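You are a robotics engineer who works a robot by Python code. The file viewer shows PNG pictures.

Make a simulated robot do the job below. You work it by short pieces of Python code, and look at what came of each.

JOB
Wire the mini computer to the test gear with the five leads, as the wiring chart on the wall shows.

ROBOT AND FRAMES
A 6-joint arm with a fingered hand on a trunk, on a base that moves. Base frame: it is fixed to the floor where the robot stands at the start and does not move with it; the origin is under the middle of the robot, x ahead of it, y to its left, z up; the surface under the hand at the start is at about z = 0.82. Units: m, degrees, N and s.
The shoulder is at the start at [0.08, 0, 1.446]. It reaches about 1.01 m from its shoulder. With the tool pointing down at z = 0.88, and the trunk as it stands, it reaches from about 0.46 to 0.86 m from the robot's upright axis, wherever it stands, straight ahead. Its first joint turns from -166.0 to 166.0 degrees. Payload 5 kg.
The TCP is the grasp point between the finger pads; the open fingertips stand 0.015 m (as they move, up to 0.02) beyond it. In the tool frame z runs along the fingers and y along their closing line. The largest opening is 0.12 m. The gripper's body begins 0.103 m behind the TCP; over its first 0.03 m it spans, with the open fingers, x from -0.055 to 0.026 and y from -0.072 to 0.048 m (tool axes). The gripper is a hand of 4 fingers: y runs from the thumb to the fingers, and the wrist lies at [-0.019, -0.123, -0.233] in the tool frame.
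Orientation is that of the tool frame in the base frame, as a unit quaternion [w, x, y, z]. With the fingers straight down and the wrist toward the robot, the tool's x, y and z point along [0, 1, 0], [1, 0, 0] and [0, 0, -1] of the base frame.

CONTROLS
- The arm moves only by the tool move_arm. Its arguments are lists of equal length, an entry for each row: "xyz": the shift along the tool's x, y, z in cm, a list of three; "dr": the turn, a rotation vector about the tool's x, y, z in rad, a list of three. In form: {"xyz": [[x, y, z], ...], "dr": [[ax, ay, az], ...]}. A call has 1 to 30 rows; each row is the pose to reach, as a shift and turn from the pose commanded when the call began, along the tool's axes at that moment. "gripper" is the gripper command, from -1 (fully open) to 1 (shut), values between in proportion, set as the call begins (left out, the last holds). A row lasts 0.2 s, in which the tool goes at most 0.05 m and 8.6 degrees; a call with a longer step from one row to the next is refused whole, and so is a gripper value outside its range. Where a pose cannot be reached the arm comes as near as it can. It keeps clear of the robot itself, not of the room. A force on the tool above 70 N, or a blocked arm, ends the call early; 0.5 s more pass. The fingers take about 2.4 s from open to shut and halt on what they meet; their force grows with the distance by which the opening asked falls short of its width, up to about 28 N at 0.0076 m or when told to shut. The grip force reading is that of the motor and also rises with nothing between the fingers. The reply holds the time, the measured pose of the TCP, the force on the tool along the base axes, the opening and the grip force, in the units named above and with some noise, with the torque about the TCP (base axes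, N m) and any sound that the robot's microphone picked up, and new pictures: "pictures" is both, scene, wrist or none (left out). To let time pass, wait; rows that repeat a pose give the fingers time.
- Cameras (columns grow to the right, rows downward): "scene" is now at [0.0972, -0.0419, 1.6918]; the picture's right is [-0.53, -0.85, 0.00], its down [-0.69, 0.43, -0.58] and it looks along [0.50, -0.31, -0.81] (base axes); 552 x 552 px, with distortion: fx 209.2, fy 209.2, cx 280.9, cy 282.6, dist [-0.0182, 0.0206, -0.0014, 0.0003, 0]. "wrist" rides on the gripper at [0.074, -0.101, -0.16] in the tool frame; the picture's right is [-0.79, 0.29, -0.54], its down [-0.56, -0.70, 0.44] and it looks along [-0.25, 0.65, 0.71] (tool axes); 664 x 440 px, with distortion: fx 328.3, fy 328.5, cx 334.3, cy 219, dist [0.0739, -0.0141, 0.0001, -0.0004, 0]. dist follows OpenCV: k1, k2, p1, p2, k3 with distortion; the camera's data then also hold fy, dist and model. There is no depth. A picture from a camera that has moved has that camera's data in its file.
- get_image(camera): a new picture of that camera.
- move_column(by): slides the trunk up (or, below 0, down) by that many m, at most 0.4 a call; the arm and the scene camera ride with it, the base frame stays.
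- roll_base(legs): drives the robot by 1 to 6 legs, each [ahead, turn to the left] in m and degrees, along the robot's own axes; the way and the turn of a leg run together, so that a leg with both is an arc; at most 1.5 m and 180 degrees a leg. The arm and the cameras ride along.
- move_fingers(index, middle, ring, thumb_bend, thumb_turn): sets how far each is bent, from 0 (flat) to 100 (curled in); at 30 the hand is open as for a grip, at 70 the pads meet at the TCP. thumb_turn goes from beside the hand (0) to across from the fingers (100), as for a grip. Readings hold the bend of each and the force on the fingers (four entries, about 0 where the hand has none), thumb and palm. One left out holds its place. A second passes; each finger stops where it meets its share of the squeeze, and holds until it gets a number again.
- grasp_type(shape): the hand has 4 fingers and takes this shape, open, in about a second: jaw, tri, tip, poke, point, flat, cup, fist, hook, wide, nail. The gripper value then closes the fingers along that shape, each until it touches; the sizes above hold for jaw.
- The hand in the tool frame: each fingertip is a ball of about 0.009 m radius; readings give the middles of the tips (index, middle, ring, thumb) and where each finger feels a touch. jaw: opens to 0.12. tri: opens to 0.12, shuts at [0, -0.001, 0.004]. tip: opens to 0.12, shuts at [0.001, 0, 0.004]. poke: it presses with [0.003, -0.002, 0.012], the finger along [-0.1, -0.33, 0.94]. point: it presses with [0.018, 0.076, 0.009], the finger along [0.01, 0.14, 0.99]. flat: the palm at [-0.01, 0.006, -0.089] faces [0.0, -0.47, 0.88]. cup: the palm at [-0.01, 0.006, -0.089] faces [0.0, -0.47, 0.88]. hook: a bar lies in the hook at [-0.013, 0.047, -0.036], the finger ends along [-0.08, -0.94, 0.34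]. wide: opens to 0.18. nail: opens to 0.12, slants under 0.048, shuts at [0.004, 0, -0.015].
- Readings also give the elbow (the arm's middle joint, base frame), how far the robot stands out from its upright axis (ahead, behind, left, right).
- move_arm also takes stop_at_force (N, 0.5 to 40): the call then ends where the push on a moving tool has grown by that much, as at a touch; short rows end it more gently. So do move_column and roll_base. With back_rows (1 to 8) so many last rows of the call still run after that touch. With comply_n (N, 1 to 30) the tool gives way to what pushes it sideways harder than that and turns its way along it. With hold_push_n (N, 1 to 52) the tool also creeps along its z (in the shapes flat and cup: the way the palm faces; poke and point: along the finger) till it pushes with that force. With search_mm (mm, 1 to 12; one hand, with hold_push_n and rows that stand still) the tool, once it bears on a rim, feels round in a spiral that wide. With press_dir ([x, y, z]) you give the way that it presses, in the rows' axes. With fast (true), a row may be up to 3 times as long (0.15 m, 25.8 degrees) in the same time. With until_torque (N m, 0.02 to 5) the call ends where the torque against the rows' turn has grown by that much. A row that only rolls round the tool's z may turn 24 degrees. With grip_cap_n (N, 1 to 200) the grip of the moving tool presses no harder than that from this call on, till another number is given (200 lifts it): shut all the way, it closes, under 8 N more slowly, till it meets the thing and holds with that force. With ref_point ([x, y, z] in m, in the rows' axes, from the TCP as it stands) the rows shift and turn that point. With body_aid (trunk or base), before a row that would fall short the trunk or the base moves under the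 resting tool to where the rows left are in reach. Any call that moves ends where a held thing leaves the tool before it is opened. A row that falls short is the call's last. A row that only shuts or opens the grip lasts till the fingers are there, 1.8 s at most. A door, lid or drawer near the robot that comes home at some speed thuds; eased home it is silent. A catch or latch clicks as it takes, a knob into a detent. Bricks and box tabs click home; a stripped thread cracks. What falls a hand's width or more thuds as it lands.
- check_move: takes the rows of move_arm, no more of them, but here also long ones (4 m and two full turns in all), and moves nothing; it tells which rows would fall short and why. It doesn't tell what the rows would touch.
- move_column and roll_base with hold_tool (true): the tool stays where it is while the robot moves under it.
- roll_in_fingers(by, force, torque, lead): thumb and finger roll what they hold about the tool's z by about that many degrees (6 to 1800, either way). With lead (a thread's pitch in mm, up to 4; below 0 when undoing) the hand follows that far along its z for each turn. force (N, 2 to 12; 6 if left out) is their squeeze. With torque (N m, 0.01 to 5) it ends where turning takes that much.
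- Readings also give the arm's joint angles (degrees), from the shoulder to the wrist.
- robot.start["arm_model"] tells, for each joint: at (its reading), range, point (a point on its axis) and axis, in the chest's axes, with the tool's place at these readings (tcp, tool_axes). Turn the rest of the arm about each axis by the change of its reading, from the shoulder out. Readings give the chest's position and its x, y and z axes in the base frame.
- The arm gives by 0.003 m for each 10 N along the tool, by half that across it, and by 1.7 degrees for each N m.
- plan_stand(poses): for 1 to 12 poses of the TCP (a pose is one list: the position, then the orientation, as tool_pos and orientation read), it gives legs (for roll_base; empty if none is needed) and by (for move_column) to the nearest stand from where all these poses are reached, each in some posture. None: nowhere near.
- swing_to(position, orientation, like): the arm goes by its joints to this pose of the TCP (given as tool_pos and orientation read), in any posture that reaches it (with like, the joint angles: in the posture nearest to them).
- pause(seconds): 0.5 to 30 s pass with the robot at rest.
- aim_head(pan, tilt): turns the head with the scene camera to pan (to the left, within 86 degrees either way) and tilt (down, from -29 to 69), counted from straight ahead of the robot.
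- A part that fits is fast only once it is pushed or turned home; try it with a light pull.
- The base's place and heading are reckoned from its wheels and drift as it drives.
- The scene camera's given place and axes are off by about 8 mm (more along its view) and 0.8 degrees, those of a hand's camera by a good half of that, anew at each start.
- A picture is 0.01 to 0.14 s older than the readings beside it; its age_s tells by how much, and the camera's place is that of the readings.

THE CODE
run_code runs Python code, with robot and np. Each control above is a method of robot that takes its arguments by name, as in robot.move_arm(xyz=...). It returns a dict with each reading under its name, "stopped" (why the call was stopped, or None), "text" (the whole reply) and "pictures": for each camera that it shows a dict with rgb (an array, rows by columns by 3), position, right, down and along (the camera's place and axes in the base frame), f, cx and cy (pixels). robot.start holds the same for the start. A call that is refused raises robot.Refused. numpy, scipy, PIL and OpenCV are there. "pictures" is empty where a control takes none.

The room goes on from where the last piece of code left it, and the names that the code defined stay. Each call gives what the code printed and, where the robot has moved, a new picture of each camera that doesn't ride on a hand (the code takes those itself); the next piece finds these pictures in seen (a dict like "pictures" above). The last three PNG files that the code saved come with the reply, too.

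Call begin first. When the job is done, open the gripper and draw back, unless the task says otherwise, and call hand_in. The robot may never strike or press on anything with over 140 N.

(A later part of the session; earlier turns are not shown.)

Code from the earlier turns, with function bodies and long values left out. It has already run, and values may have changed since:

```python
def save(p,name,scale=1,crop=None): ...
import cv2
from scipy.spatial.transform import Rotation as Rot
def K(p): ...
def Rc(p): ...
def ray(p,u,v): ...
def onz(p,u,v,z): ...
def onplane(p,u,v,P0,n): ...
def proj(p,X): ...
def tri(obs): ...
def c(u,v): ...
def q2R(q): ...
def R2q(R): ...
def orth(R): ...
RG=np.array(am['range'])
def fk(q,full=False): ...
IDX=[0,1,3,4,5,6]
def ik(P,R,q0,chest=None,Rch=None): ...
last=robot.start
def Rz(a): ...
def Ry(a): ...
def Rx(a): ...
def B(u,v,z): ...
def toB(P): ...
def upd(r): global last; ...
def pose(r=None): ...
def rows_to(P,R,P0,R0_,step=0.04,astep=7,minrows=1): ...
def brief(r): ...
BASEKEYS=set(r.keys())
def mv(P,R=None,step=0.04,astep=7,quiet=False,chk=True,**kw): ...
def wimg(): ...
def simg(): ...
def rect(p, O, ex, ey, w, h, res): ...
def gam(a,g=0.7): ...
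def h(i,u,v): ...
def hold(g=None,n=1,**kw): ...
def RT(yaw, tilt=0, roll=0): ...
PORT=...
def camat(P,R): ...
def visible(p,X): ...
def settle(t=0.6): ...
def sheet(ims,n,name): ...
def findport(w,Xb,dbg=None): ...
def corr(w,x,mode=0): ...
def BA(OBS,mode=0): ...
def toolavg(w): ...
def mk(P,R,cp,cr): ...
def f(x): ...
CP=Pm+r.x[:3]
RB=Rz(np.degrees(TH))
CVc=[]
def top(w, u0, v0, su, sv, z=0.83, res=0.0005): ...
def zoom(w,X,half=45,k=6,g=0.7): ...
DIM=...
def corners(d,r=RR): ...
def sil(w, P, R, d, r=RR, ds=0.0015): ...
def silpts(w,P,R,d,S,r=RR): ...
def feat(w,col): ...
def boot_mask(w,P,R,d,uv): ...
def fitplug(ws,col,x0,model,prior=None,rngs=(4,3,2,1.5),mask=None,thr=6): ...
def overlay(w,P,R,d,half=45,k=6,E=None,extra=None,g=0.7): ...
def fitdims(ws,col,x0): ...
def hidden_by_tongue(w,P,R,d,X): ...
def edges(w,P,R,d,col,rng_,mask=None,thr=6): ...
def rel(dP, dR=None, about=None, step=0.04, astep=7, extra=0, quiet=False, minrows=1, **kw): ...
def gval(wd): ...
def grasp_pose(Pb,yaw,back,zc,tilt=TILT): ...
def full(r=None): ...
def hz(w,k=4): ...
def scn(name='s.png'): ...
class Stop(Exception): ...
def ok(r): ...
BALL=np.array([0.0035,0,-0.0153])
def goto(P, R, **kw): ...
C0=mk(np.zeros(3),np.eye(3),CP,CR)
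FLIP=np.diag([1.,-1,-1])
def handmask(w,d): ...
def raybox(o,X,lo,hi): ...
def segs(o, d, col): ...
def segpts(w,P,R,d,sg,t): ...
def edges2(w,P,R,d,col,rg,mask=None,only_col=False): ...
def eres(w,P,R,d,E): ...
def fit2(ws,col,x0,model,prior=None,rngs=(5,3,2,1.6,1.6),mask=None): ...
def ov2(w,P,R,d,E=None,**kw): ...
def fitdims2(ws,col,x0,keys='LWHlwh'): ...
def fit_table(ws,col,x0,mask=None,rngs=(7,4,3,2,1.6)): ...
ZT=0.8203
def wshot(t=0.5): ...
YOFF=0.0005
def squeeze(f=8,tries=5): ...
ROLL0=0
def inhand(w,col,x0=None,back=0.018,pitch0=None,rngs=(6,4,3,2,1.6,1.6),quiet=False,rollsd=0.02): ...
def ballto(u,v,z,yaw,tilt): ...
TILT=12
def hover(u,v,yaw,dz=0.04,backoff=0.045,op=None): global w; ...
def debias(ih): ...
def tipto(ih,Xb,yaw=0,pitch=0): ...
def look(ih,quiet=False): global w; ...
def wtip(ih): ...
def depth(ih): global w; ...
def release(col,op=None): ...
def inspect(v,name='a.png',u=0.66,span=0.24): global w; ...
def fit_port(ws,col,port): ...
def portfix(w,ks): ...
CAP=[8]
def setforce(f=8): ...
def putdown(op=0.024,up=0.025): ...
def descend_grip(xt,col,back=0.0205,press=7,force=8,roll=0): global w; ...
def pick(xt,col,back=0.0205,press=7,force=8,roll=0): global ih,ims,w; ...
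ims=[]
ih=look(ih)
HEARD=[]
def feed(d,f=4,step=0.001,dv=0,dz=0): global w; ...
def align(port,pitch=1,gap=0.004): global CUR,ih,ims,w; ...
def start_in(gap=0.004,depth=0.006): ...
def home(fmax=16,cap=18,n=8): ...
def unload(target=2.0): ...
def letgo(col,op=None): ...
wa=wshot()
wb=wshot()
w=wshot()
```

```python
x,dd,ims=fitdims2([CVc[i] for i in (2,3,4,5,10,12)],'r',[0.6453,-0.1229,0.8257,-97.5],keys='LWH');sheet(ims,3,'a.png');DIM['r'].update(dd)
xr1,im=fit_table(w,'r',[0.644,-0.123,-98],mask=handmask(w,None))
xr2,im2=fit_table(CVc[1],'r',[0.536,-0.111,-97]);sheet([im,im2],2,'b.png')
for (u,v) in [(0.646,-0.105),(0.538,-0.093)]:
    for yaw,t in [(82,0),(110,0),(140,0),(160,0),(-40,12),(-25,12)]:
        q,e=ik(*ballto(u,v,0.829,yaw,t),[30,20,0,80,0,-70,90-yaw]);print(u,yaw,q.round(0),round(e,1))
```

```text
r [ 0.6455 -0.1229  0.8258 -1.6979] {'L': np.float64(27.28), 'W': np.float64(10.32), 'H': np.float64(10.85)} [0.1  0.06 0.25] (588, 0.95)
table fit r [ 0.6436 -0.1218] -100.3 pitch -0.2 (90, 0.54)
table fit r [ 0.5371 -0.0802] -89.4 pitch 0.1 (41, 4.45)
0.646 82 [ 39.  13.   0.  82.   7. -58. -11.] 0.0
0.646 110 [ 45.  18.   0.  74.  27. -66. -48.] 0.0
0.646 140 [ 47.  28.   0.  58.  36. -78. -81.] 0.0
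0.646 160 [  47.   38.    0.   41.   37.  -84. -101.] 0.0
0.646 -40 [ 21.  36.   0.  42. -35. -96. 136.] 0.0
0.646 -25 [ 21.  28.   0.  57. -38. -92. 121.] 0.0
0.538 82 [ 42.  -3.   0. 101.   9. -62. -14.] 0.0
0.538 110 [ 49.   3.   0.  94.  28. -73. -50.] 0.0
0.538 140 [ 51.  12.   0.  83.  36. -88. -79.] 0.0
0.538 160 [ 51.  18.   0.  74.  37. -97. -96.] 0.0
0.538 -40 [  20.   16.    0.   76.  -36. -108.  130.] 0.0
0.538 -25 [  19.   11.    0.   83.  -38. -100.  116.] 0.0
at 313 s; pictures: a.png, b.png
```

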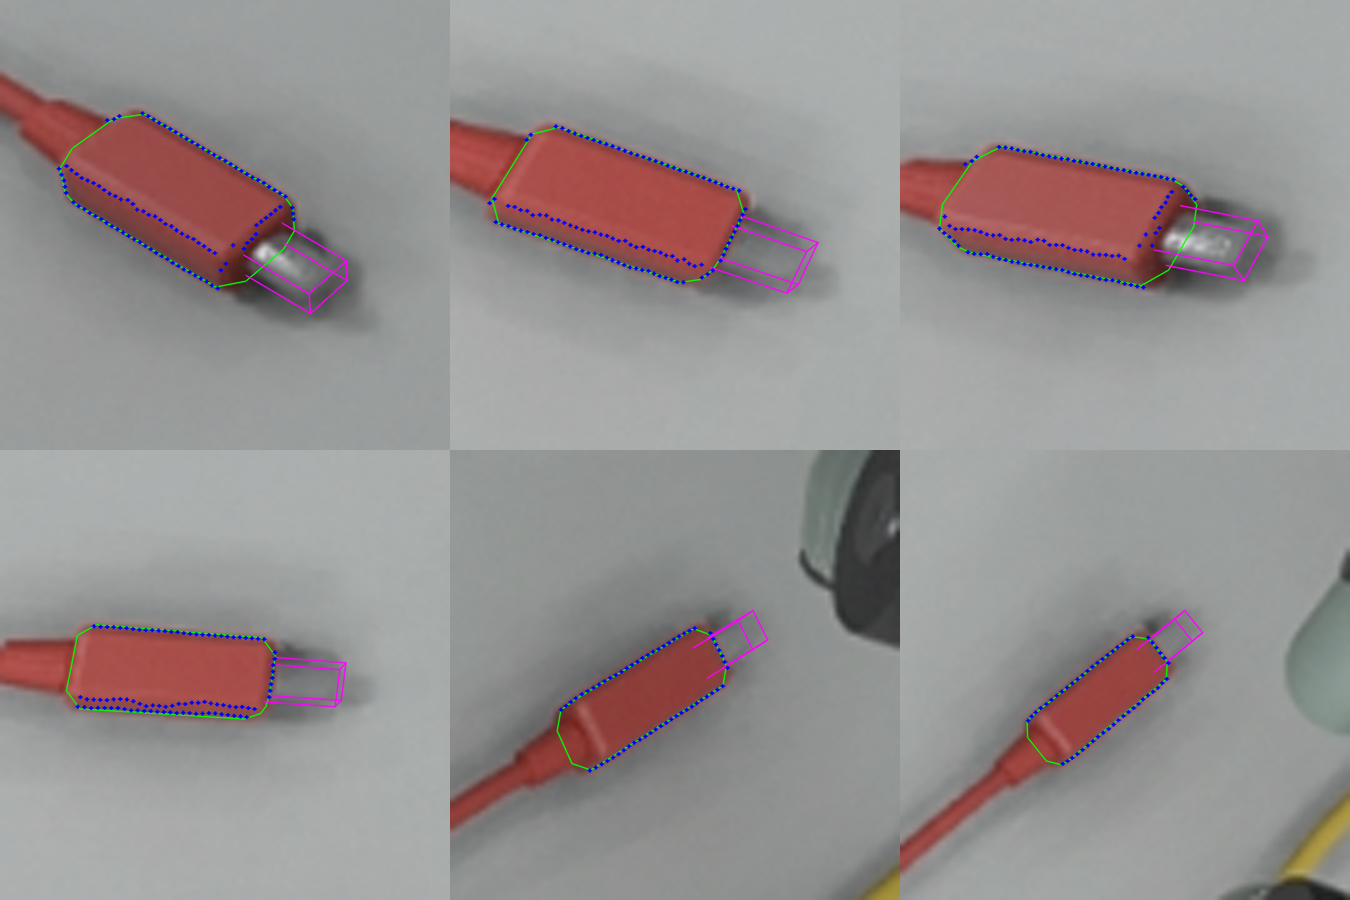

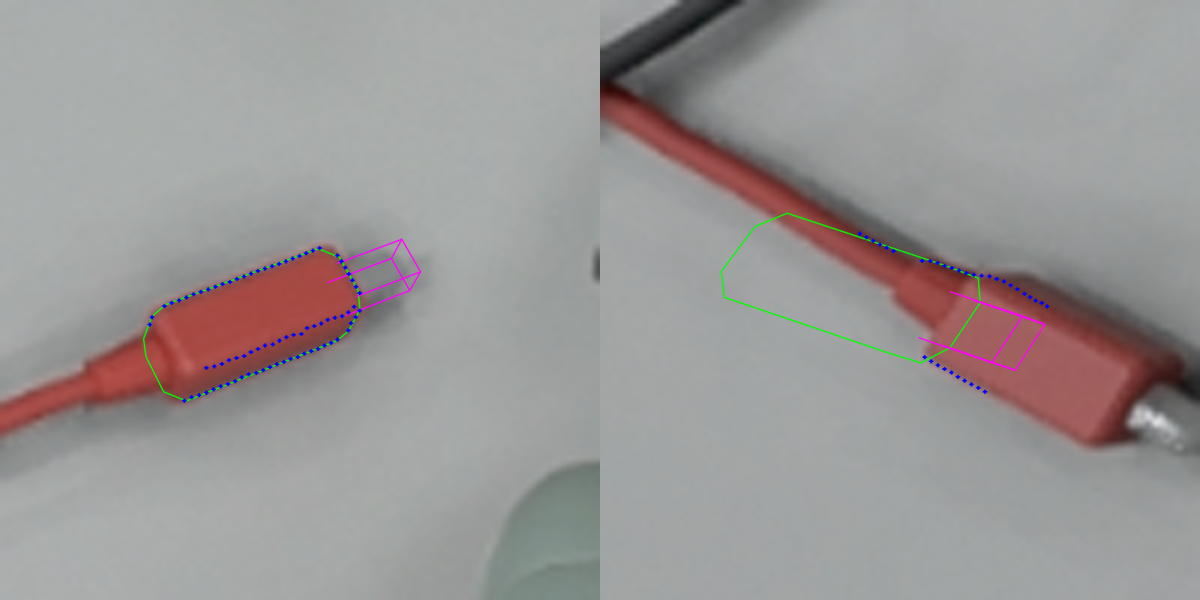

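```python
def revgrip(xt,col,back=0.015,tilt=-5,op=None):
    global w
    yaw=xt[2]+180;yaw=(yaw+90)%360-90
    g=np.array(xt[:2])-back*np.array([np.cos(np.radians(xt[2])),np.sin(np.radians(xt[2]))])
    ok(mv(*ballto(g[0],g[1],ZT+0.04,yaw,tilt),quiet=True,gripper=gval(op or DIM[col]['W']+0.014)));w=wshot()
    ok(goto(*ballto(g[0],g[1],ZT+0.016,yaw,tilt),step=0.006,stop_at_force=3,quiet=True))
    rel([0,0,-0.012],step=0.001,stop_at_force=3,quiet=True);w=wshot();print('ball at',toB(w['P']+w['R']@BALL));im=hz(w)
    hold(1.0,6,grip_cap_n=6,hold_push_n=3);ok(rel([0,0,0.007],step=0.004,quiet=True));w=wshot();full()
    return g,yaw,[im,hz(w)]
g,yaw,ims=revgrip(xr1,'r')
ok(mv(*ballto(0.676,-0.088,ZT+0.014,yaw+72,-5),step=0.008,astep=5,stop_at_force=4));w=wshot();ims.append(hz(w))
putdown(0.024,0.03);w=wshot();ims.append(hz(w));sheet(ims,2,'a.png')
ok(mv(*ballto(0.63,-0.06,0.88,40,12),quiet=True));w=wshot();save(w,'b.png',2)
```

```text
ball at [ 0.6468 -0.1062  0.8304]
{'mean force': [-0.05, 0.07, 0.01], 'wrist_torque': [0.01, -0.01, -0.01], 'gripper_width': 0.0064, 'finger_force': 6.5, 'bend': [75.0, 100.0, 100.0, 48.0, 100.0], 'finger forces': [4.7, 0.0, 0.1, 0.1, 4.7, 0.1], 'touch': [[0.0039, 0.0045, -0.0155], None, None, [0.0034, -0.0064, -0.0158]]} tips [0.0052, 0.0107, -0.0149] [0.0031, -0.0145, -0.0172]
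t 327.7 B [ 0.6807 -0.0906  0.8159] F [ 1.2  0.9 -0.4] w 0.0063 ff 6.1 q [44.0, 34.4, 0.0, 48.5, 37.2, -77.3, -92.3] 
   >> touch: [[0.0053, 0.0042, -0.0143], -, -, [0.0031, -0.0067, -0.0158]]
   >> joints allow a turn about the tool's z of: [180.0, -20.0]
at 338 s; pictures: scene, a.png, b.png
```

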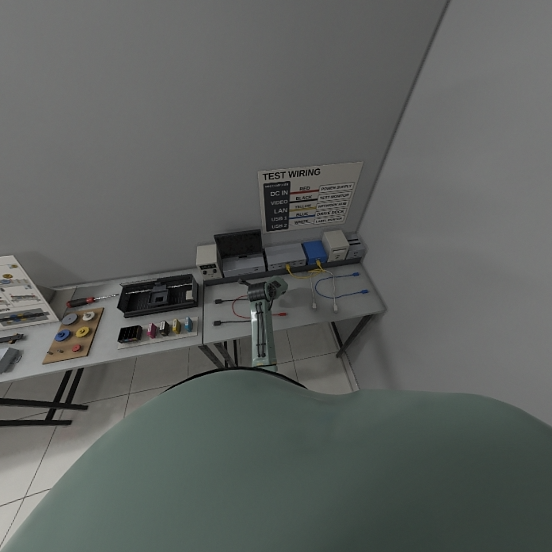

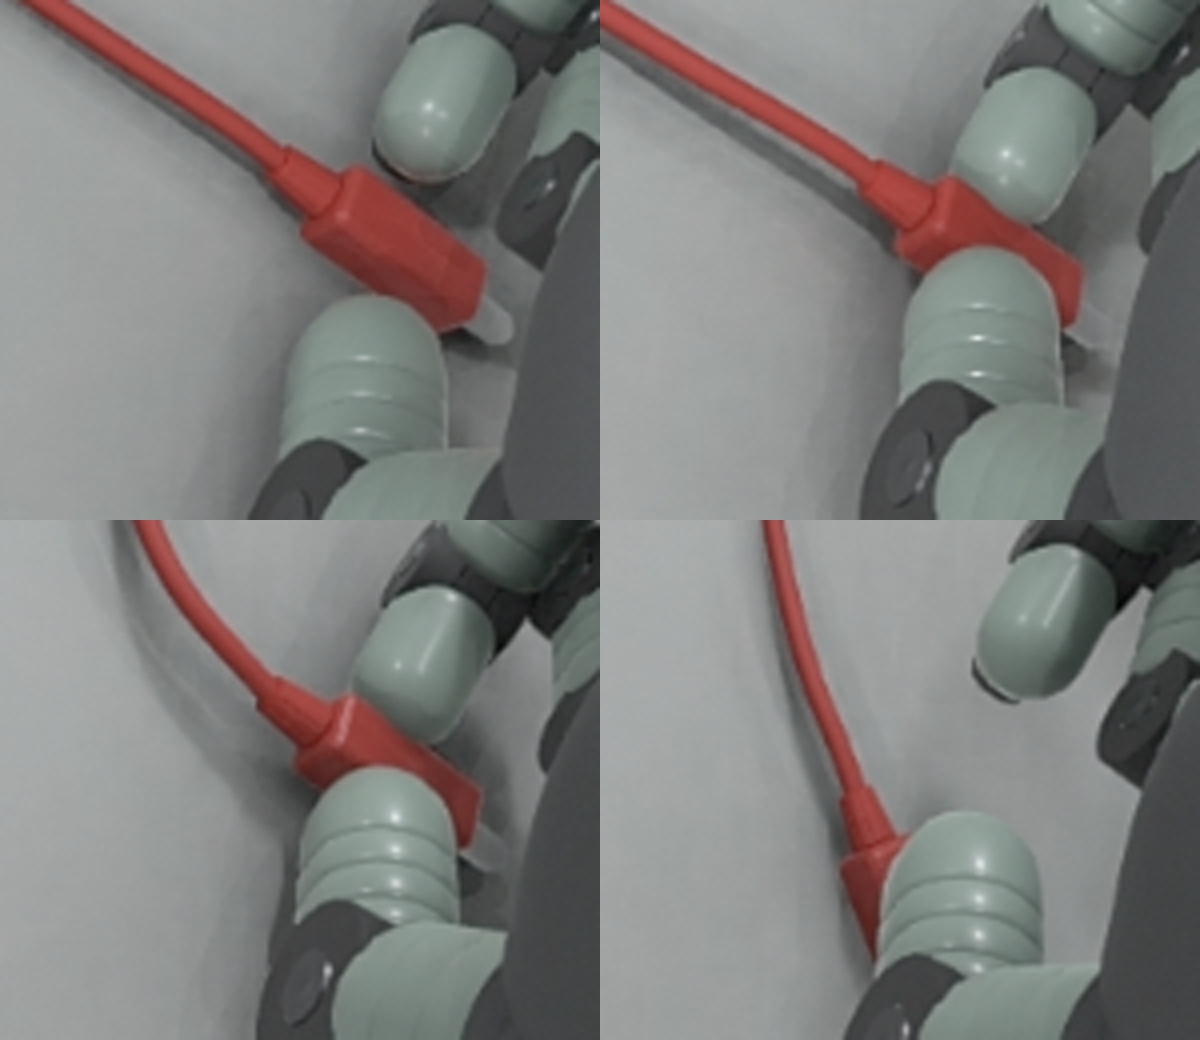

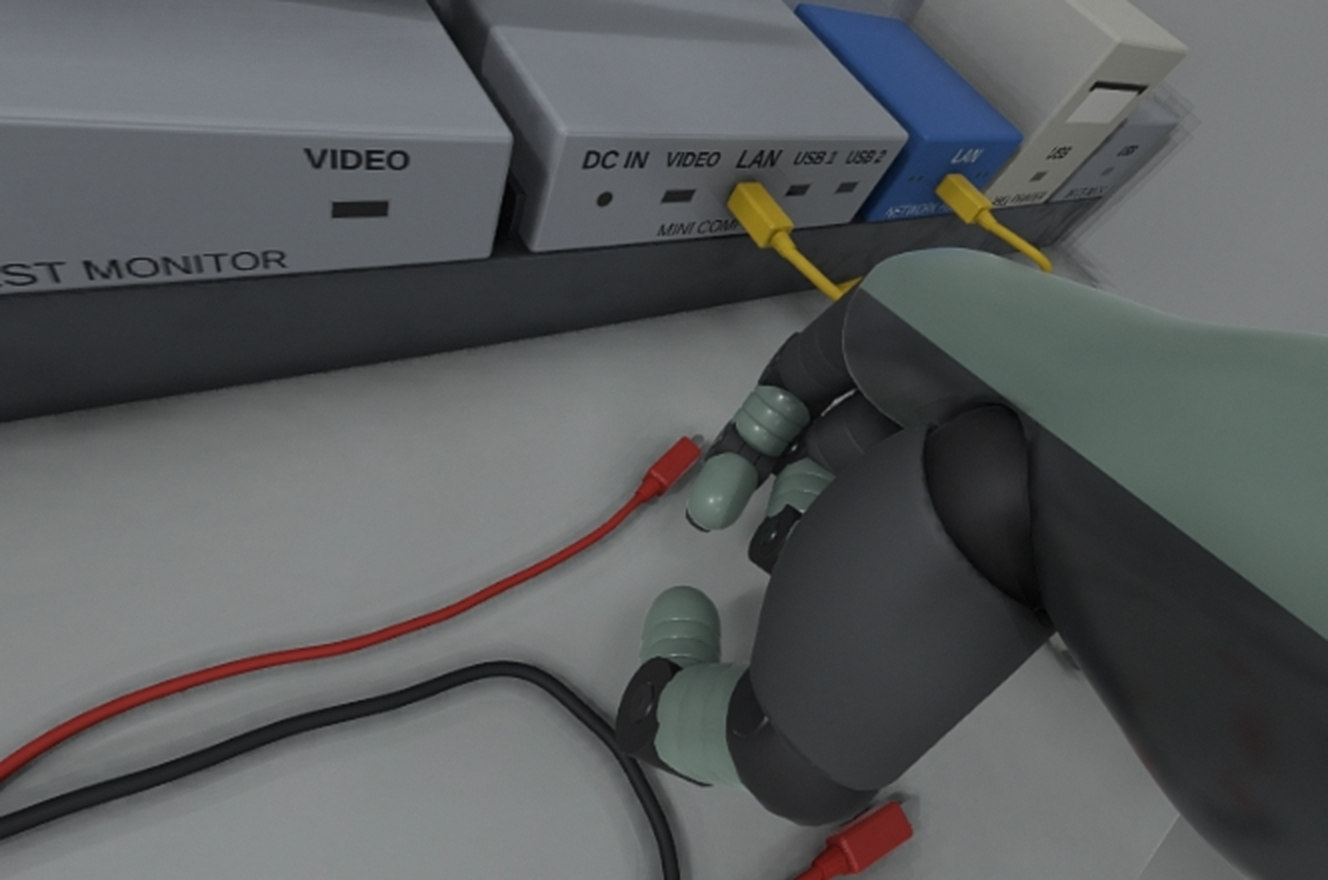

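```python
def guess(w,uvf,uvr,col,sc=2):
    z=ZT+DIM[col]['H']*0.7
    a=toB(onz(w,uvf[0]/sc,uvf[1]/sc,z));b=toB(onz(w,uvr[0]/sc,uvr[1]/sc,z));d=(a-b)[:2];d/=np.linalg.norm(d)
    return np.r_[(a+b)[:2]/2+d*DIM[col]['L']/2,np.degrees(np.arctan2(d[1],d[0]))]
xt,im=fit_table(w,'r',guess(w,(692,444),(655,484),'r'));sheet([im],1,'a.png')
xr2,im=fit_table(w,'r',guess(w,(902,818),(842,856),'r'))
def reach(u,v,z,yaw,tilt,dz=0,q0=None,chest=None,head=None):
    ch=np.array(last['chest position'])+[0,0,dz] if chest is None else chest
    return ik(*ballto(u,v,z,yaw,tilt),q0 if q0 is not None else [30,20,0,70,-20,-80,np.clip(90-yaw,-160,160)],chest=ch,Rch=None if head is None else Rz(head))
for dz in (0,-0.04,-0.08,-0.12):
    q,e=reach(xt[0]-0.01,xt[1]+0.018,0.828,xt[2],12,dz);q2,e2=reach(xt[0]-0.01,xt[1]+0.018,0.87,xt[2],12,dz);q3,e3=reach(0.743,0.2012,0.898,0,12,dz)
    print(dz,q.round(0),round(e,1),q2.round(0),round(e2,1),q3.round(0),round(e3,1))
```

```text
table fit r [ 0.6872 -0.1191] -68.4 pitch -0.1 (61, 0.79)
table fit r [ 0.5353 -0.1093] -97.2 pitch -0.6 (79, 3.36)
0 [ 24.  53.   0.  12. -23. -89. 164.] 32.8 [ 23.  56.   0.  12. -23. -95. 163.] 20.0 [ -5.  55.   0.  17. -38. -83. 129.] 0.0
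-0.04 [ 23.  56.   0.  12. -23. -95. 163.] 20.6 [  23.   59.    0.   12.  -24. -100.  162.] 9.1 [ -5.  49.   0.  37. -38. -94. 120.] 0.0
-0.08 [  23.   59.    0.   12.  -24. -100.  162.] 9.6 [  23.   59.    0.   19.  -24. -108.  159.] 0.0 [  -5.   48.    0.   46.  -39. -100.  115.] 0.0
-0.12 [  23.   60.    0.   16.  -24. -106.  160.] 0.0 [  23.   59.    0.   25.  -26. -115.  156.] 6.5 [  -5.   48.    0.   53.  -39. -105.  111.] 0.0
at 338 s; pictures: a.png
```

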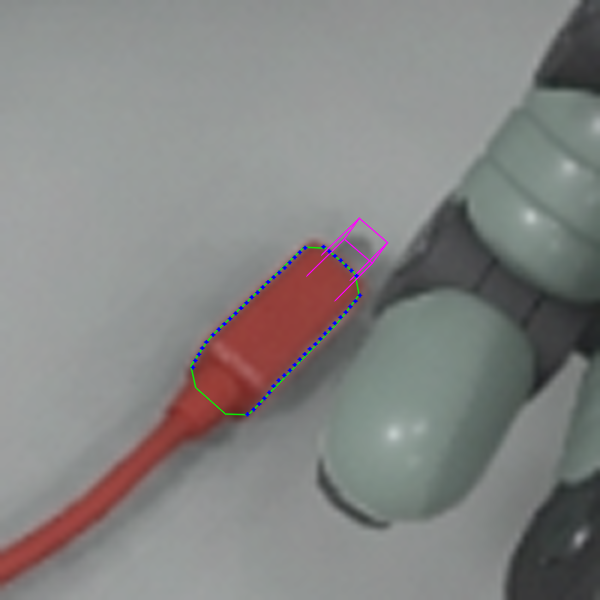

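```python
def margin(q): return min(np.min(q[IDX]-RG[IDX,0]),np.min(RG[IDX,1]-q[IDX]),(q[3]-12))
tasks=[(0.680,-0.10,0.828,-68,12),(0.680,-0.10,0.86,-68,12),(0.743,0.2012,0.898,0,12),(0.743,-0.094,0.898,0,12),(0.538,-0.093,0.828,83,-5),(0.56,-0.08,0.828,-60,12),(0.66,0.185,0.828,86,12),(0.55,0.19,0.828,87,12)]
for fw in (0.0,0.05,0.08,0.11):
    for dz in (-0.08,-0.04,0,0.04,0.08):
        ch=np.array([fw,0,1.446+dz]);o=[]
        for t in tasks:
            q,e=reach(*t,chest=ch);o.append(round(margin(q)) if e<0.5 else -round(e))
        print(fw,dz,o)
```

```text
0.0 -0.08 [-11, -3, 15, 22, 34, -42, 47, 36]
0.0 -0.04 [-22, -13, 22, 27, 40, -17, 54, 42]
0.0 0 [-34, -24, 3, 33, 46, 3, 61, 48]
0.0 0.04 [-48, -37, -12, 38, 53, 10, 60, 55]
0.0 0.08 [-62, -50, -26, 25, 60, 12, 51, 63]
0.05 -0.08 [1, -15, 8, 19, 29, -49, 45, 29]
0.05 -0.04 [12, 3, 13, 24, 34, -27, 51, 35]
0.05 0 [-10, 0, 19, 29, 41, -2, 57, 41]
0.05 0.04 [-24, -13, 25, 35, 48, 6, 65, 48]
0.05 0.08 [-39, -27, 9, 41, 55, 14, 62, 56]
0.08 -0.08 [-14, -32, 5, 18, 26, -50, 40, 25]
0.08 -0.04 [4, -8, 10, 23, 32, -30, 46, 31]
0.08 0 [13, 5, 15, 28, 38, -7, 52, 38]
0.08 0.04 [-10, 8, 21, 33, 45, 5, 60, 45]
0.08 0.08 [-26, -13, 27, 39, 53, 11, 67, 53]
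0.11 -0.08 [-29, -50, 2, 17, 24, -49, 36, 22]
0.11 -0.04 [0, -23, 7, 22, 29, -30, 41, 28]
0.11 0 [8, 1, 12, 27, 36, -9, 48, 34]
0.11 0.04 [12, 9, 17, 33, 43, 4, 55, 42]
0.11 0.08 [-12, 2, 23, 38, 50, 10, 63, 49]
at 338 s; pictures: none, as the robot has not moved
```

```python
FLIPR=np.diag([-1.,1,-1])
def inhand(w,col,x0=None,back=0.018,pitch0=None,rngs=(6,4,3,2,1.6,1.6),quiet=False,rollsd=0.02,rev=False,tipshape=False):
    d=DIM[col];c_=dict(C0,rgb=w['rgb']);ti,tt=w['tips'][0],w['tips'][3];mid=(ti+tt)/2;e=(ti-tt)/np.linalg.norm(ti-tt)
    mid=mid+[0,YOFF,0];F0=FLIPR if rev else FLIP
    if w.get('touch') and w['touch'][0] and w['touch'][3]:
        m2=(np.array(w['touch'][0])+w['touch'][3])/2
        if abs(m2[1]-mid[1])<0.0015: mid[1]=(mid[1]+m2[1])/2
    if pitch0 is None: pitch0=-np.radians(TILT) if x0 is None else x0[4]
    def model(x,i=0):
        R=F0@Rot.from_euler('YZX',[-x[4],x[3],x[5]]).as_matrix()
        P=x[:3]+R[:,0]*back
        return CP+(P-CP)*(1+x[6]),R,d
    if x0 is None: x0=np.r_[mid+[-0.001,0,0.003],np.arcsin(e[0])*.7,pitch0,0,0]
    def prior(x):
        _,R,_=model(x)
        return np.r_[(mid-x[:3])@R[:,1]/0.0003,(e@R[:,0])/0.08,(x[5]-ROLL0)/rollsd,(x[4]-pitch0)/0.3,x[6]/0.03]
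    m=handmask(w,d)
    if mid[2]>-0.005:
        uv=proj(C0,[tt,tt+[0,-0.008,-0.022],tt+[0,-0.02,-0.05]]).round().astype(int)
        cv2.line(m,tuple(uv[0]),tuple(uv[1]),1,48);cv2.line(m,tuple(uv[1]),tuple(uv[2]),1,56)
    x,cov,q,E=fit2([c_],col,x0,model,prior,rngs=rngs,mask=m)
    P,R,_=model(x);im=ov2(c_,P,R,d,half=50,k=6,E=E[0]);P=x[:3]+R[:,0]*back;tip=P+R[:,0]*d['l'];sd=np.sqrt(np.diag(cov))
    Rw=RB.T@w['R']@R;ypr=Rot.from_matrix(Rw).as_euler('ZYX',degrees=True)*[1,-1,1]
    if not quiet: print('in hand',(x[:3]*1000).round(1),'ypr',np.degrees(x[3:6]).round(1),'sc',x[6].round(3),'sd',np.degrees(sd[3:6]).round(1),q,'| world mid',toB(w['P']+w['R']@x[:3]),'tip',toB(w['P']+w['R']@tip),'ypr',ypr.round(1))
    return dict(x=x,P=P,R=R,tip=tip,im=im,col=col,back=back,rev=rev)
def look(ih,quiet=False):
    global w
    w=wshot();return inhand(w,ih['col'],ih['x'],back=ih['back'],quiet=quiet,rev=ih.get('rev',False))
def revpick(xt,col,back=0.018,tilt=-9,force=7):
    global w,ih,ims
    yaw=(xt[2]+270)%360-90
    g=np.array(xt[:2])-back*np.array([np.cos(np.radians(xt[2])),np.sin(np.radians(xt[2]))])
    ok(mv(*ballto(g[0],g[1],ZT+0.04,yaw,tilt),quiet=True,gripper=gval(DIM[col]['W']+0.012)));w=wshot()
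    ok(goto(*ballto(g[0],g[1],ZT+0.016,yaw,tilt),step=0.006,stop_at_force=3,quiet=True))
    rel([0,0,-0.012],step=0.001,stop_at_force=3,quiet=True)
    hold(None,4,hold_push_n=4,press_dir=(pose()[1].T@[0,0,-1]).tolist());w=wshot();print('ball at',toB(w['P']+w['R']@BALL));full()
    CAP[0]=force;hold(1.0,6,grip_cap_n=force);w=wshot();full()
    ih=inhand(w,col,back=back,pitch0=np.radians(tilt),rev=True);ims=[ih['im']];print('   on bench z should be',round(ZT+DIM[col]['H']/2,4))
    ok(rel([0,0,0.012],step=0.004,quiet=True));settle();setforce(force)
    ih=look(ih);full();ims.append(ih['im'])
for yaw in (150,180): print(reach(0.74,-0.094,0.898,yaw,-9,q0=[45,30,0,50,30,-80,-90]))
revpick(xt,'r');sheet(ims,2,'a.png');save(w,'b.png',2)
```

```text
(array([ 42.1886,  40.9689,   0.    ,  47.5592,  36.2314, -76.078 , -88.7516]), np.float64(1.202129338042253e-13))
(array([  41.9848,   59.0503,    0.    ,   11.9198,   37.9779,  -77.3468, -123.8145]), np.float64(13.42941100676285))
ball at [ 0.6824 -0.1016  0.8308]
{'mean force': [0.98, -0.7, 3.96], 'wrist_torque': [0.03, -0.05, -0.06], 'gripper_width': 0.0222, 'finger_force': 0.0, 'bend': [72.0, 93.0, 95.0, 48.0, 100.0], 'finger forces': [3.8, 0.0, 0.1, 0.1, 0.1, 0.0], 'touch': [[0.0092, 0.0148, -0.0049], None, None, None]} tips [0.0048, 0.0203, -0.0144] [0.0035, -0.0206, -0.0158]
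{'mean force': [1.15, -0.43, 3.64], 'wrist_torque': [0.04, 0.0, 0.0], 'gripper_width': 0.0067, 'finger_force': 7.2, 'bend': [75.0, 100.0, 100.0, 48.0, 100.0], 'finger forces': [8.7, 0.1, 0.0, 0.1, 5.4, 0.1], 'touch': [[0.006, 0.005, -0.0126], None, None, [0.0035, -0.0069, -0.0162]]} tips [0.0067, 0.0105, -0.0152] [0.0037, -0.0152, -0.0173]
in hand [ 1.3 -1.2 -8.9] ypr [  4.4 -12.7  -1.7] sc -0.034 sd [1.2 1.5 1.2] (39, 0.64) | world mid [ 0.6828 -0.1048  0.8244] tip [ 0.6952 -0.1303  0.8226] ypr [-64.   -3.7  -1.3]
   on bench z should be 0.8257
cap 15.9 force 7.0
in hand [  3.   -2.2 -10.4] ypr [  2.2 -10.5  -4.7] sc -0.006 sd [0.9 1.3 1.2] (49, 0.89) | world mid [ 0.6805 -0.1048  0.8342] tip [ 0.6919 -0.1308  0.8334] ypr [-66.2  -1.6  -4.7]
{'mean force': [-0.26, -0.31, -0.01], 'wrist_torque': [0.02, 0.0, 0.01], 'gripper_width': 0.0053, 'finger_force': 7.0, 'bend': [75.0, 100.0, 100.0, 48.0, 100.0], 'finger forces': [6.1, 0.1, 0.0, 0.0, 6.1, 0.0], 'touch': [[0.0046, 0.0038, -0.0152], None, None, [0.0036, -0.0069, -0.0161]]} tips [0.0049, 0.01, -0.0149] [0.0025, -0.0153, -0.0173]
at 353 s; pictures: scene, a.png, b.png
```

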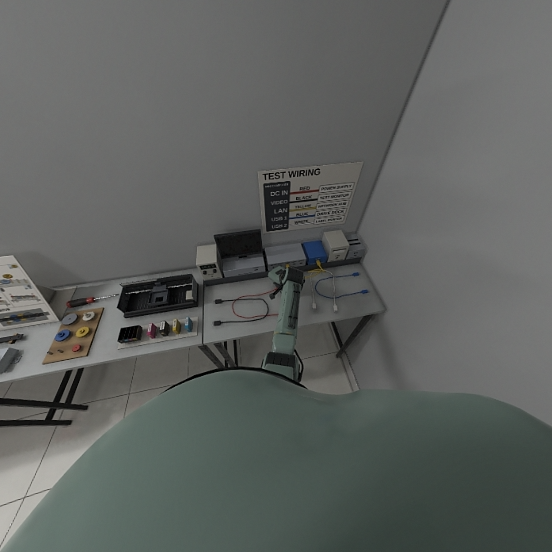

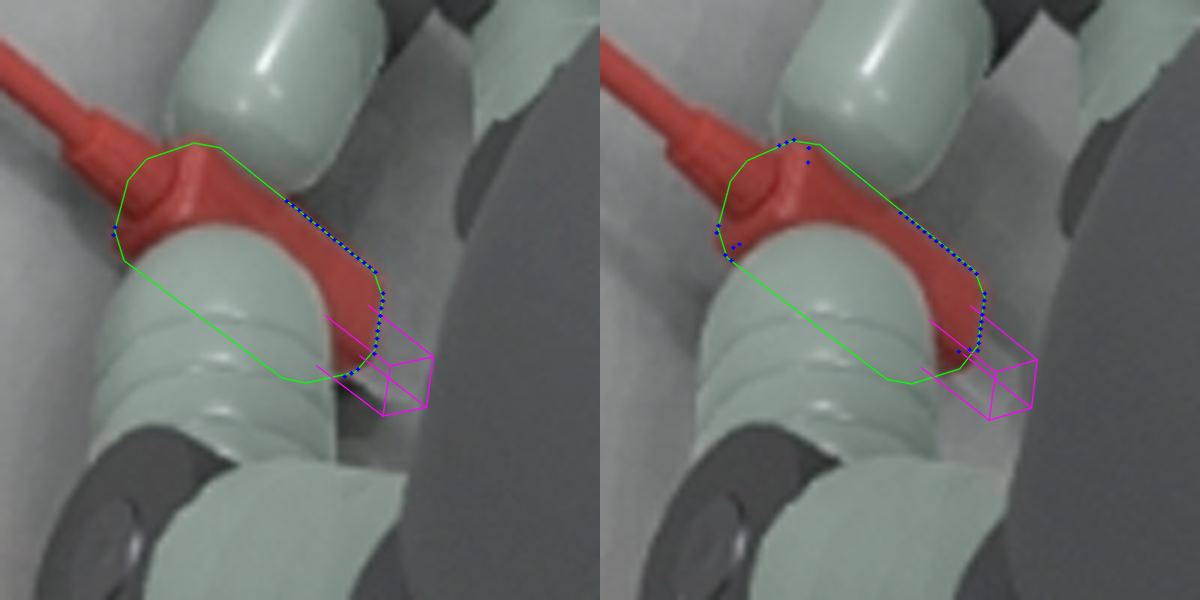

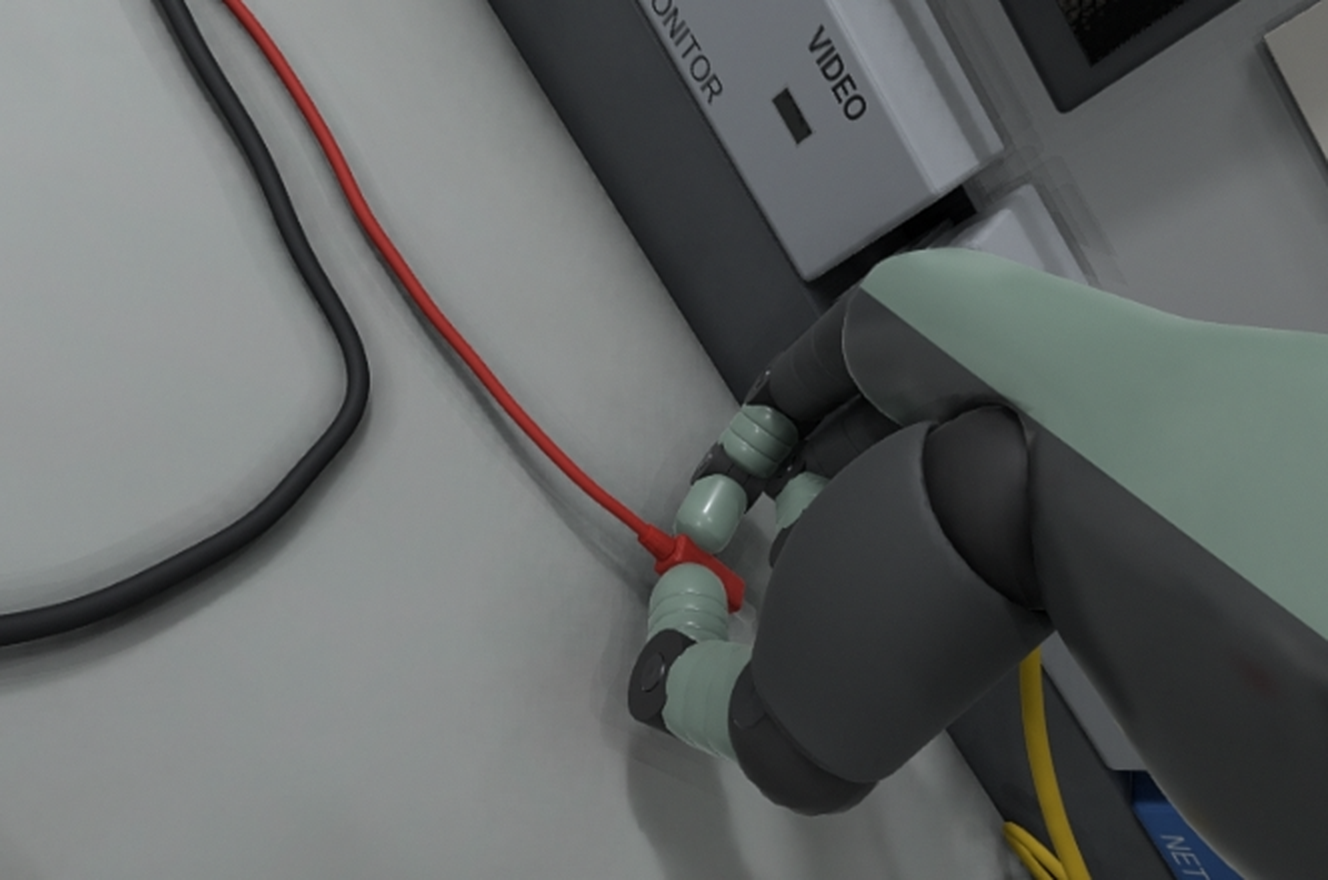

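```python
for t in [(0.67,-0.04,0.86,160,-9),(0.67,0.0,0.85,185,-9),(0.67,0.0,0.828,185,-9),(0.66,0.0,0.828,180,-9)]: print(reach(*t,q0=last['joint angles']))
ok(mv(*ballto(0.665,-0.06,0.862,150,-9),step=0.012,astep=5,quiet=True))
ok(mv(*ballto(0.66,0.0,0.86,178,-9),step=0.012,astep=5,quiet=True))
w=wshot();save(w,'a.png',2);full()
ok(mv(*ballto(0.668,0.0,0.84,178,-9),step=0.008,astep=5,stop_at_force=3));s=scn()
```

```text
(array([ 39.9523,  28.9888,   0.    ,  62.477 ,  37.0591, -83.063 , -93.3085]), np.float64(1.7508290752984166e-13))
(array([  35.9195,   38.0783,    0.    ,   44.7654,   37.5294,  -89.0539, -115.1917]), np.float64(4.1417969036135464e-13))
(array([  35.9194,   39.8525,    0.    ,   37.6026,   37.706 ,  -84.7841, -118.4843]), np.float64(5.11334789465048e-13))
(array([  36.3687,   34.5226,    0.    ,   47.438 ,   37.9893,  -85.593 , -112.1628]), np.float64(2.1606434977626032e-13))
{'mean force': [0.08, -0.22, 0.14], 'wrist_torque': [-0.02, -0.03, 0.02], 'gripper_width': 0.0052, 'finger_force': 6.8, 'bend': [75.0, 100.0, 100.0, 48.0, 100.0], 'finger forces': [6.1, 0.0, 0.0, 0.1, 6.2, 0.0], 'touch': [[0.0048, 0.0044, -0.0155], None, None, [0.004, -0.007, -0.0157]]} tips [0.0049, 0.01, -0.0149] [0.0025, -0.0153, -0.0173]
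t 358.0 B [0.6743 0.0016 0.8255] F [-0.5 -0.2  0.2] w 0.005 ff 6.8 q [36.1, 34.9, 0.0, 48.8, 38.1, -85.7, -109.3] 
   >> touch: [[0.0044, 0.003, -0.0138], -, -, [0.0045, -0.0084, -0.0158]]
   >> joints allow a turn about the tool's z of: [220.0, -20.0]
at 358 s; pictures: scene, a.png, s.png
```

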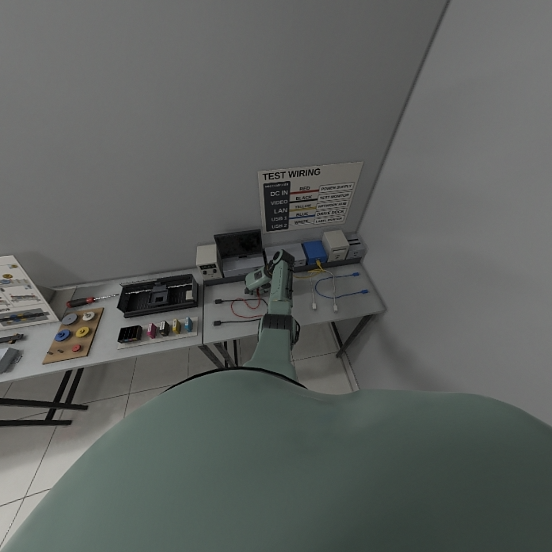

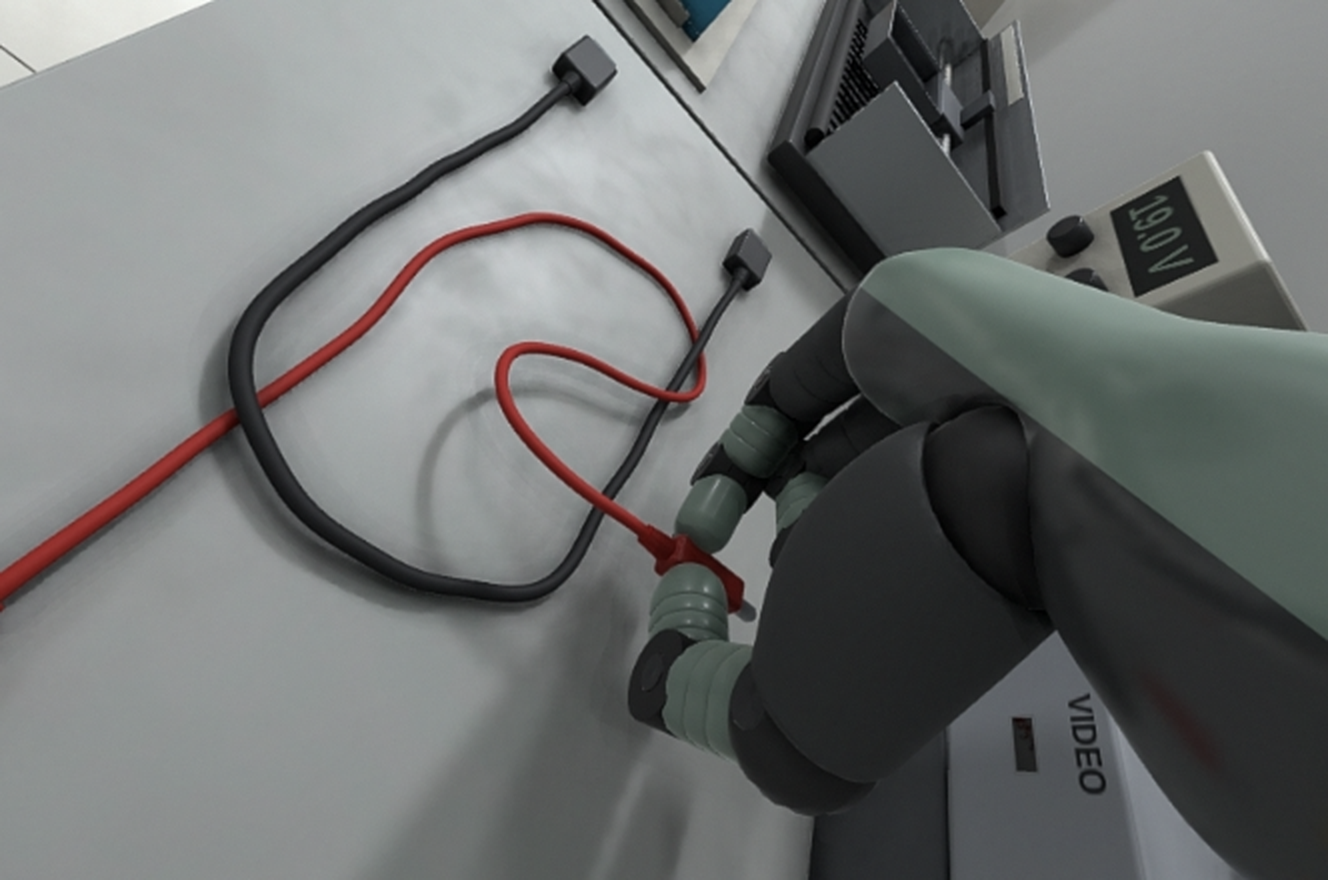

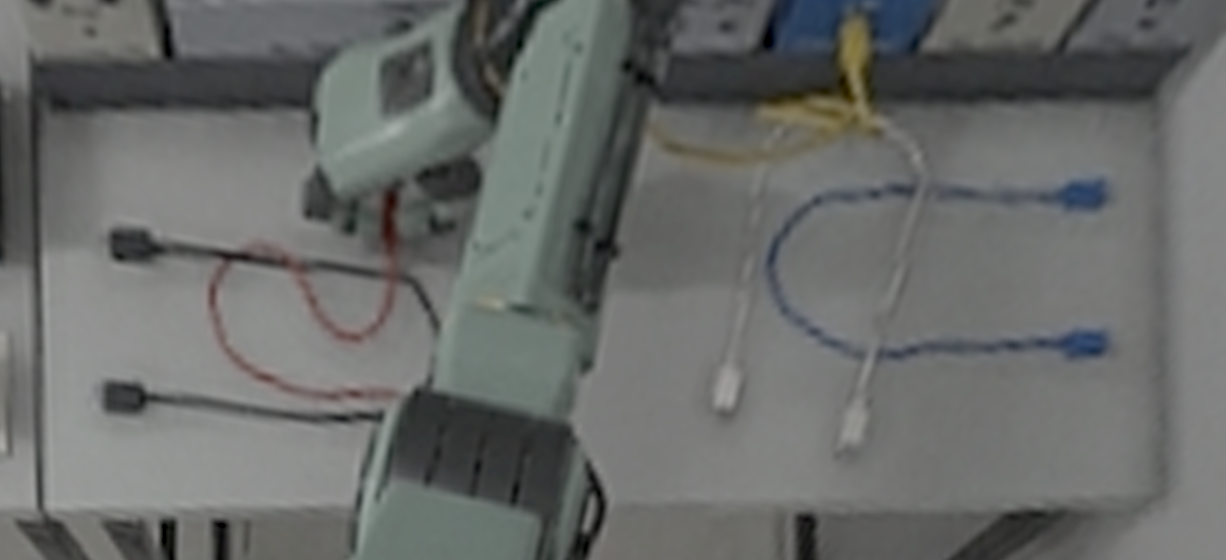

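```python
ok(rel(B(0.008,0,-0.004),step=0.004,stop_at_force=3,quiet=True))
putdown(0.022,0.045)
ok(mv(*ballto(0.64,-0.02,0.885,90,5),quiet=True));ok(mv(*ballto(0.635,-0.01,0.875,10,12),quiet=True));w=wshot();save(w,'a.png',2)
```

```text
at 371 s; pictures: scene, a.png
```

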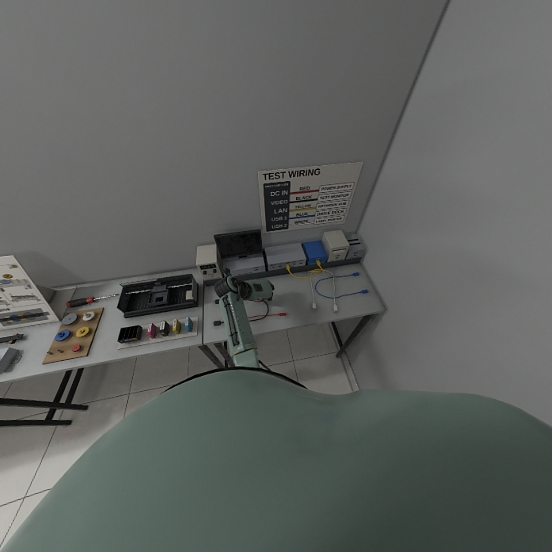

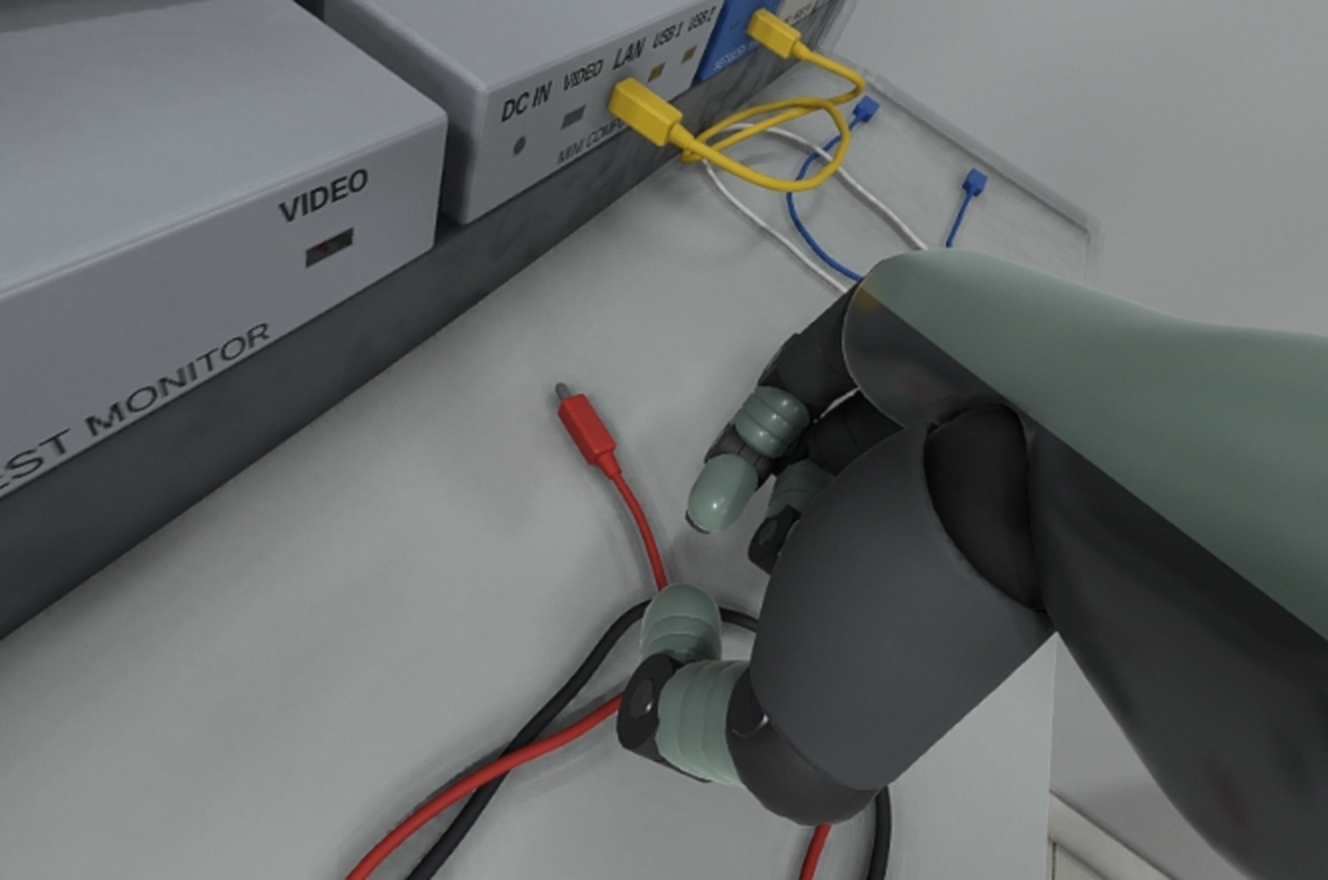

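```python
xt,im=fit_table(w,'r',guess(w,(571,401),(600,452),'r'))
print(reach(xt[0]-0.018,xt[1]+0.01,0.828,xt[2],12));P,R=ballto(xt[0]-0.018,xt[1]+0.01,0.828,xt[2],12);print('cam',toB(P+R@CP),'wrist',toB(P+R@[-0.019,-0.123,-0.233]))
hover(xt[0],xt[1],xt[2],op=0.022)
xt,im=fit_table(w,'r',xt,mask=handmask(w,None))
pick(xt,'r',back=0.0215,press=5);sheet([im]+ims,2,'a.png')
```

```text
table fit r [ 0.7046 -0.0686] -27.1 pitch -0.3 (89, 0.44)
(array([ 16.5964,  39.768 ,   0.    ,  35.9009, -36.7662, -88.8061, 131.1914]), np.float64(3.208973878348649e-13))
cam [0.7705 0.0144 0.9844] wrist [0.6827 0.0816 1.0363]
table fit r [ 0.705  -0.0689] -26.9 pitch -0.3 (103, 0.68)
{'mean force': [-0.72, 1.35, 5.32], 'wrist_torque': [0.04, -0.04, 0.02], 'gripper_width': 0.0228, 'finger_force': 0.1, 'bend': [72.0, 93.0, 95.0, 48.0, 100.0], 'finger forces': [0.1, 0.0, 0.0, 0.0, 5.4, 0.0], 'touch': [None, None, None, [-0.0019, -0.0143, -0.0072]]} tips [0.0038, 0.0207, -0.0151] [0.0024, -0.0207, -0.0173]
ball at [ 0.6842 -0.0598  0.8301]
{'mean force': [-0.4, -0.46, 4.14], 'wrist_torque': [-0.02, 0.03, -0.01], 'gripper_width': 0.0066, 'finger_force': 7.8, 'bend': [75.0, 100.0, 100.0, 48.0, 100.0], 'finger forces': [10.3, 0.1, 0.1, 0.0, 7.8, 0.0], 'touch': [[0.0035, 0.0059, -0.0114], None, None, [0.0017, -0.0069, -0.0149]]} tips [0.0051, 0.0104, -0.0155] [0.0021, -0.0144, -0.0168]
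ball at [ 0.684  -0.06    0.8284]
in hand [ 2.7 -1.  -9.5] ypr [ -0.1 -17.6   0.2] sc -0.034 sd [1.2 1.8 1.1] (58, 0.54) | world mid [ 0.6848 -0.0592  0.8225] tip [ 0.7132 -0.0737  0.8192] ypr [-27.1  -5.8  -0.1]
   on bench: debiased tip z 0.8192 should be 0.8257
cap 18.2 force 8.5
in hand [  3.6  -2.2 -10.9] ypr [  1.3 -14.1  -0.1] sc -0.019 sd [0.6 0.9 1.1] (64, 0.57) | world mid [ 0.6858 -0.0579  0.835 ] tip [ 0.7146 -0.0718  0.8337] ypr [-25.7  -2.4  -0.2]
{'mean force': [0.35, -0.31, -0.45], 'wrist_torque': [-0.02, -0.04, -0.01], 'gripper_width': 0.0059, 'finger_force': 8.4, 'bend': [75.0, 100.0, 100.0, 48.0, 100.0], 'finger forces': [7.2, 0.0, 0.0, 0.1, 7.2, 0.0], 'touch': [[0.004, 0.0026, -0.0131], None, None, [0.0026, -0.007, -0.0144]]} tips [0.0048, 0.0098, -0.0153] [0.003, -0.0151, -0.0165]
at 386 s; pictures: scene, a.png
```

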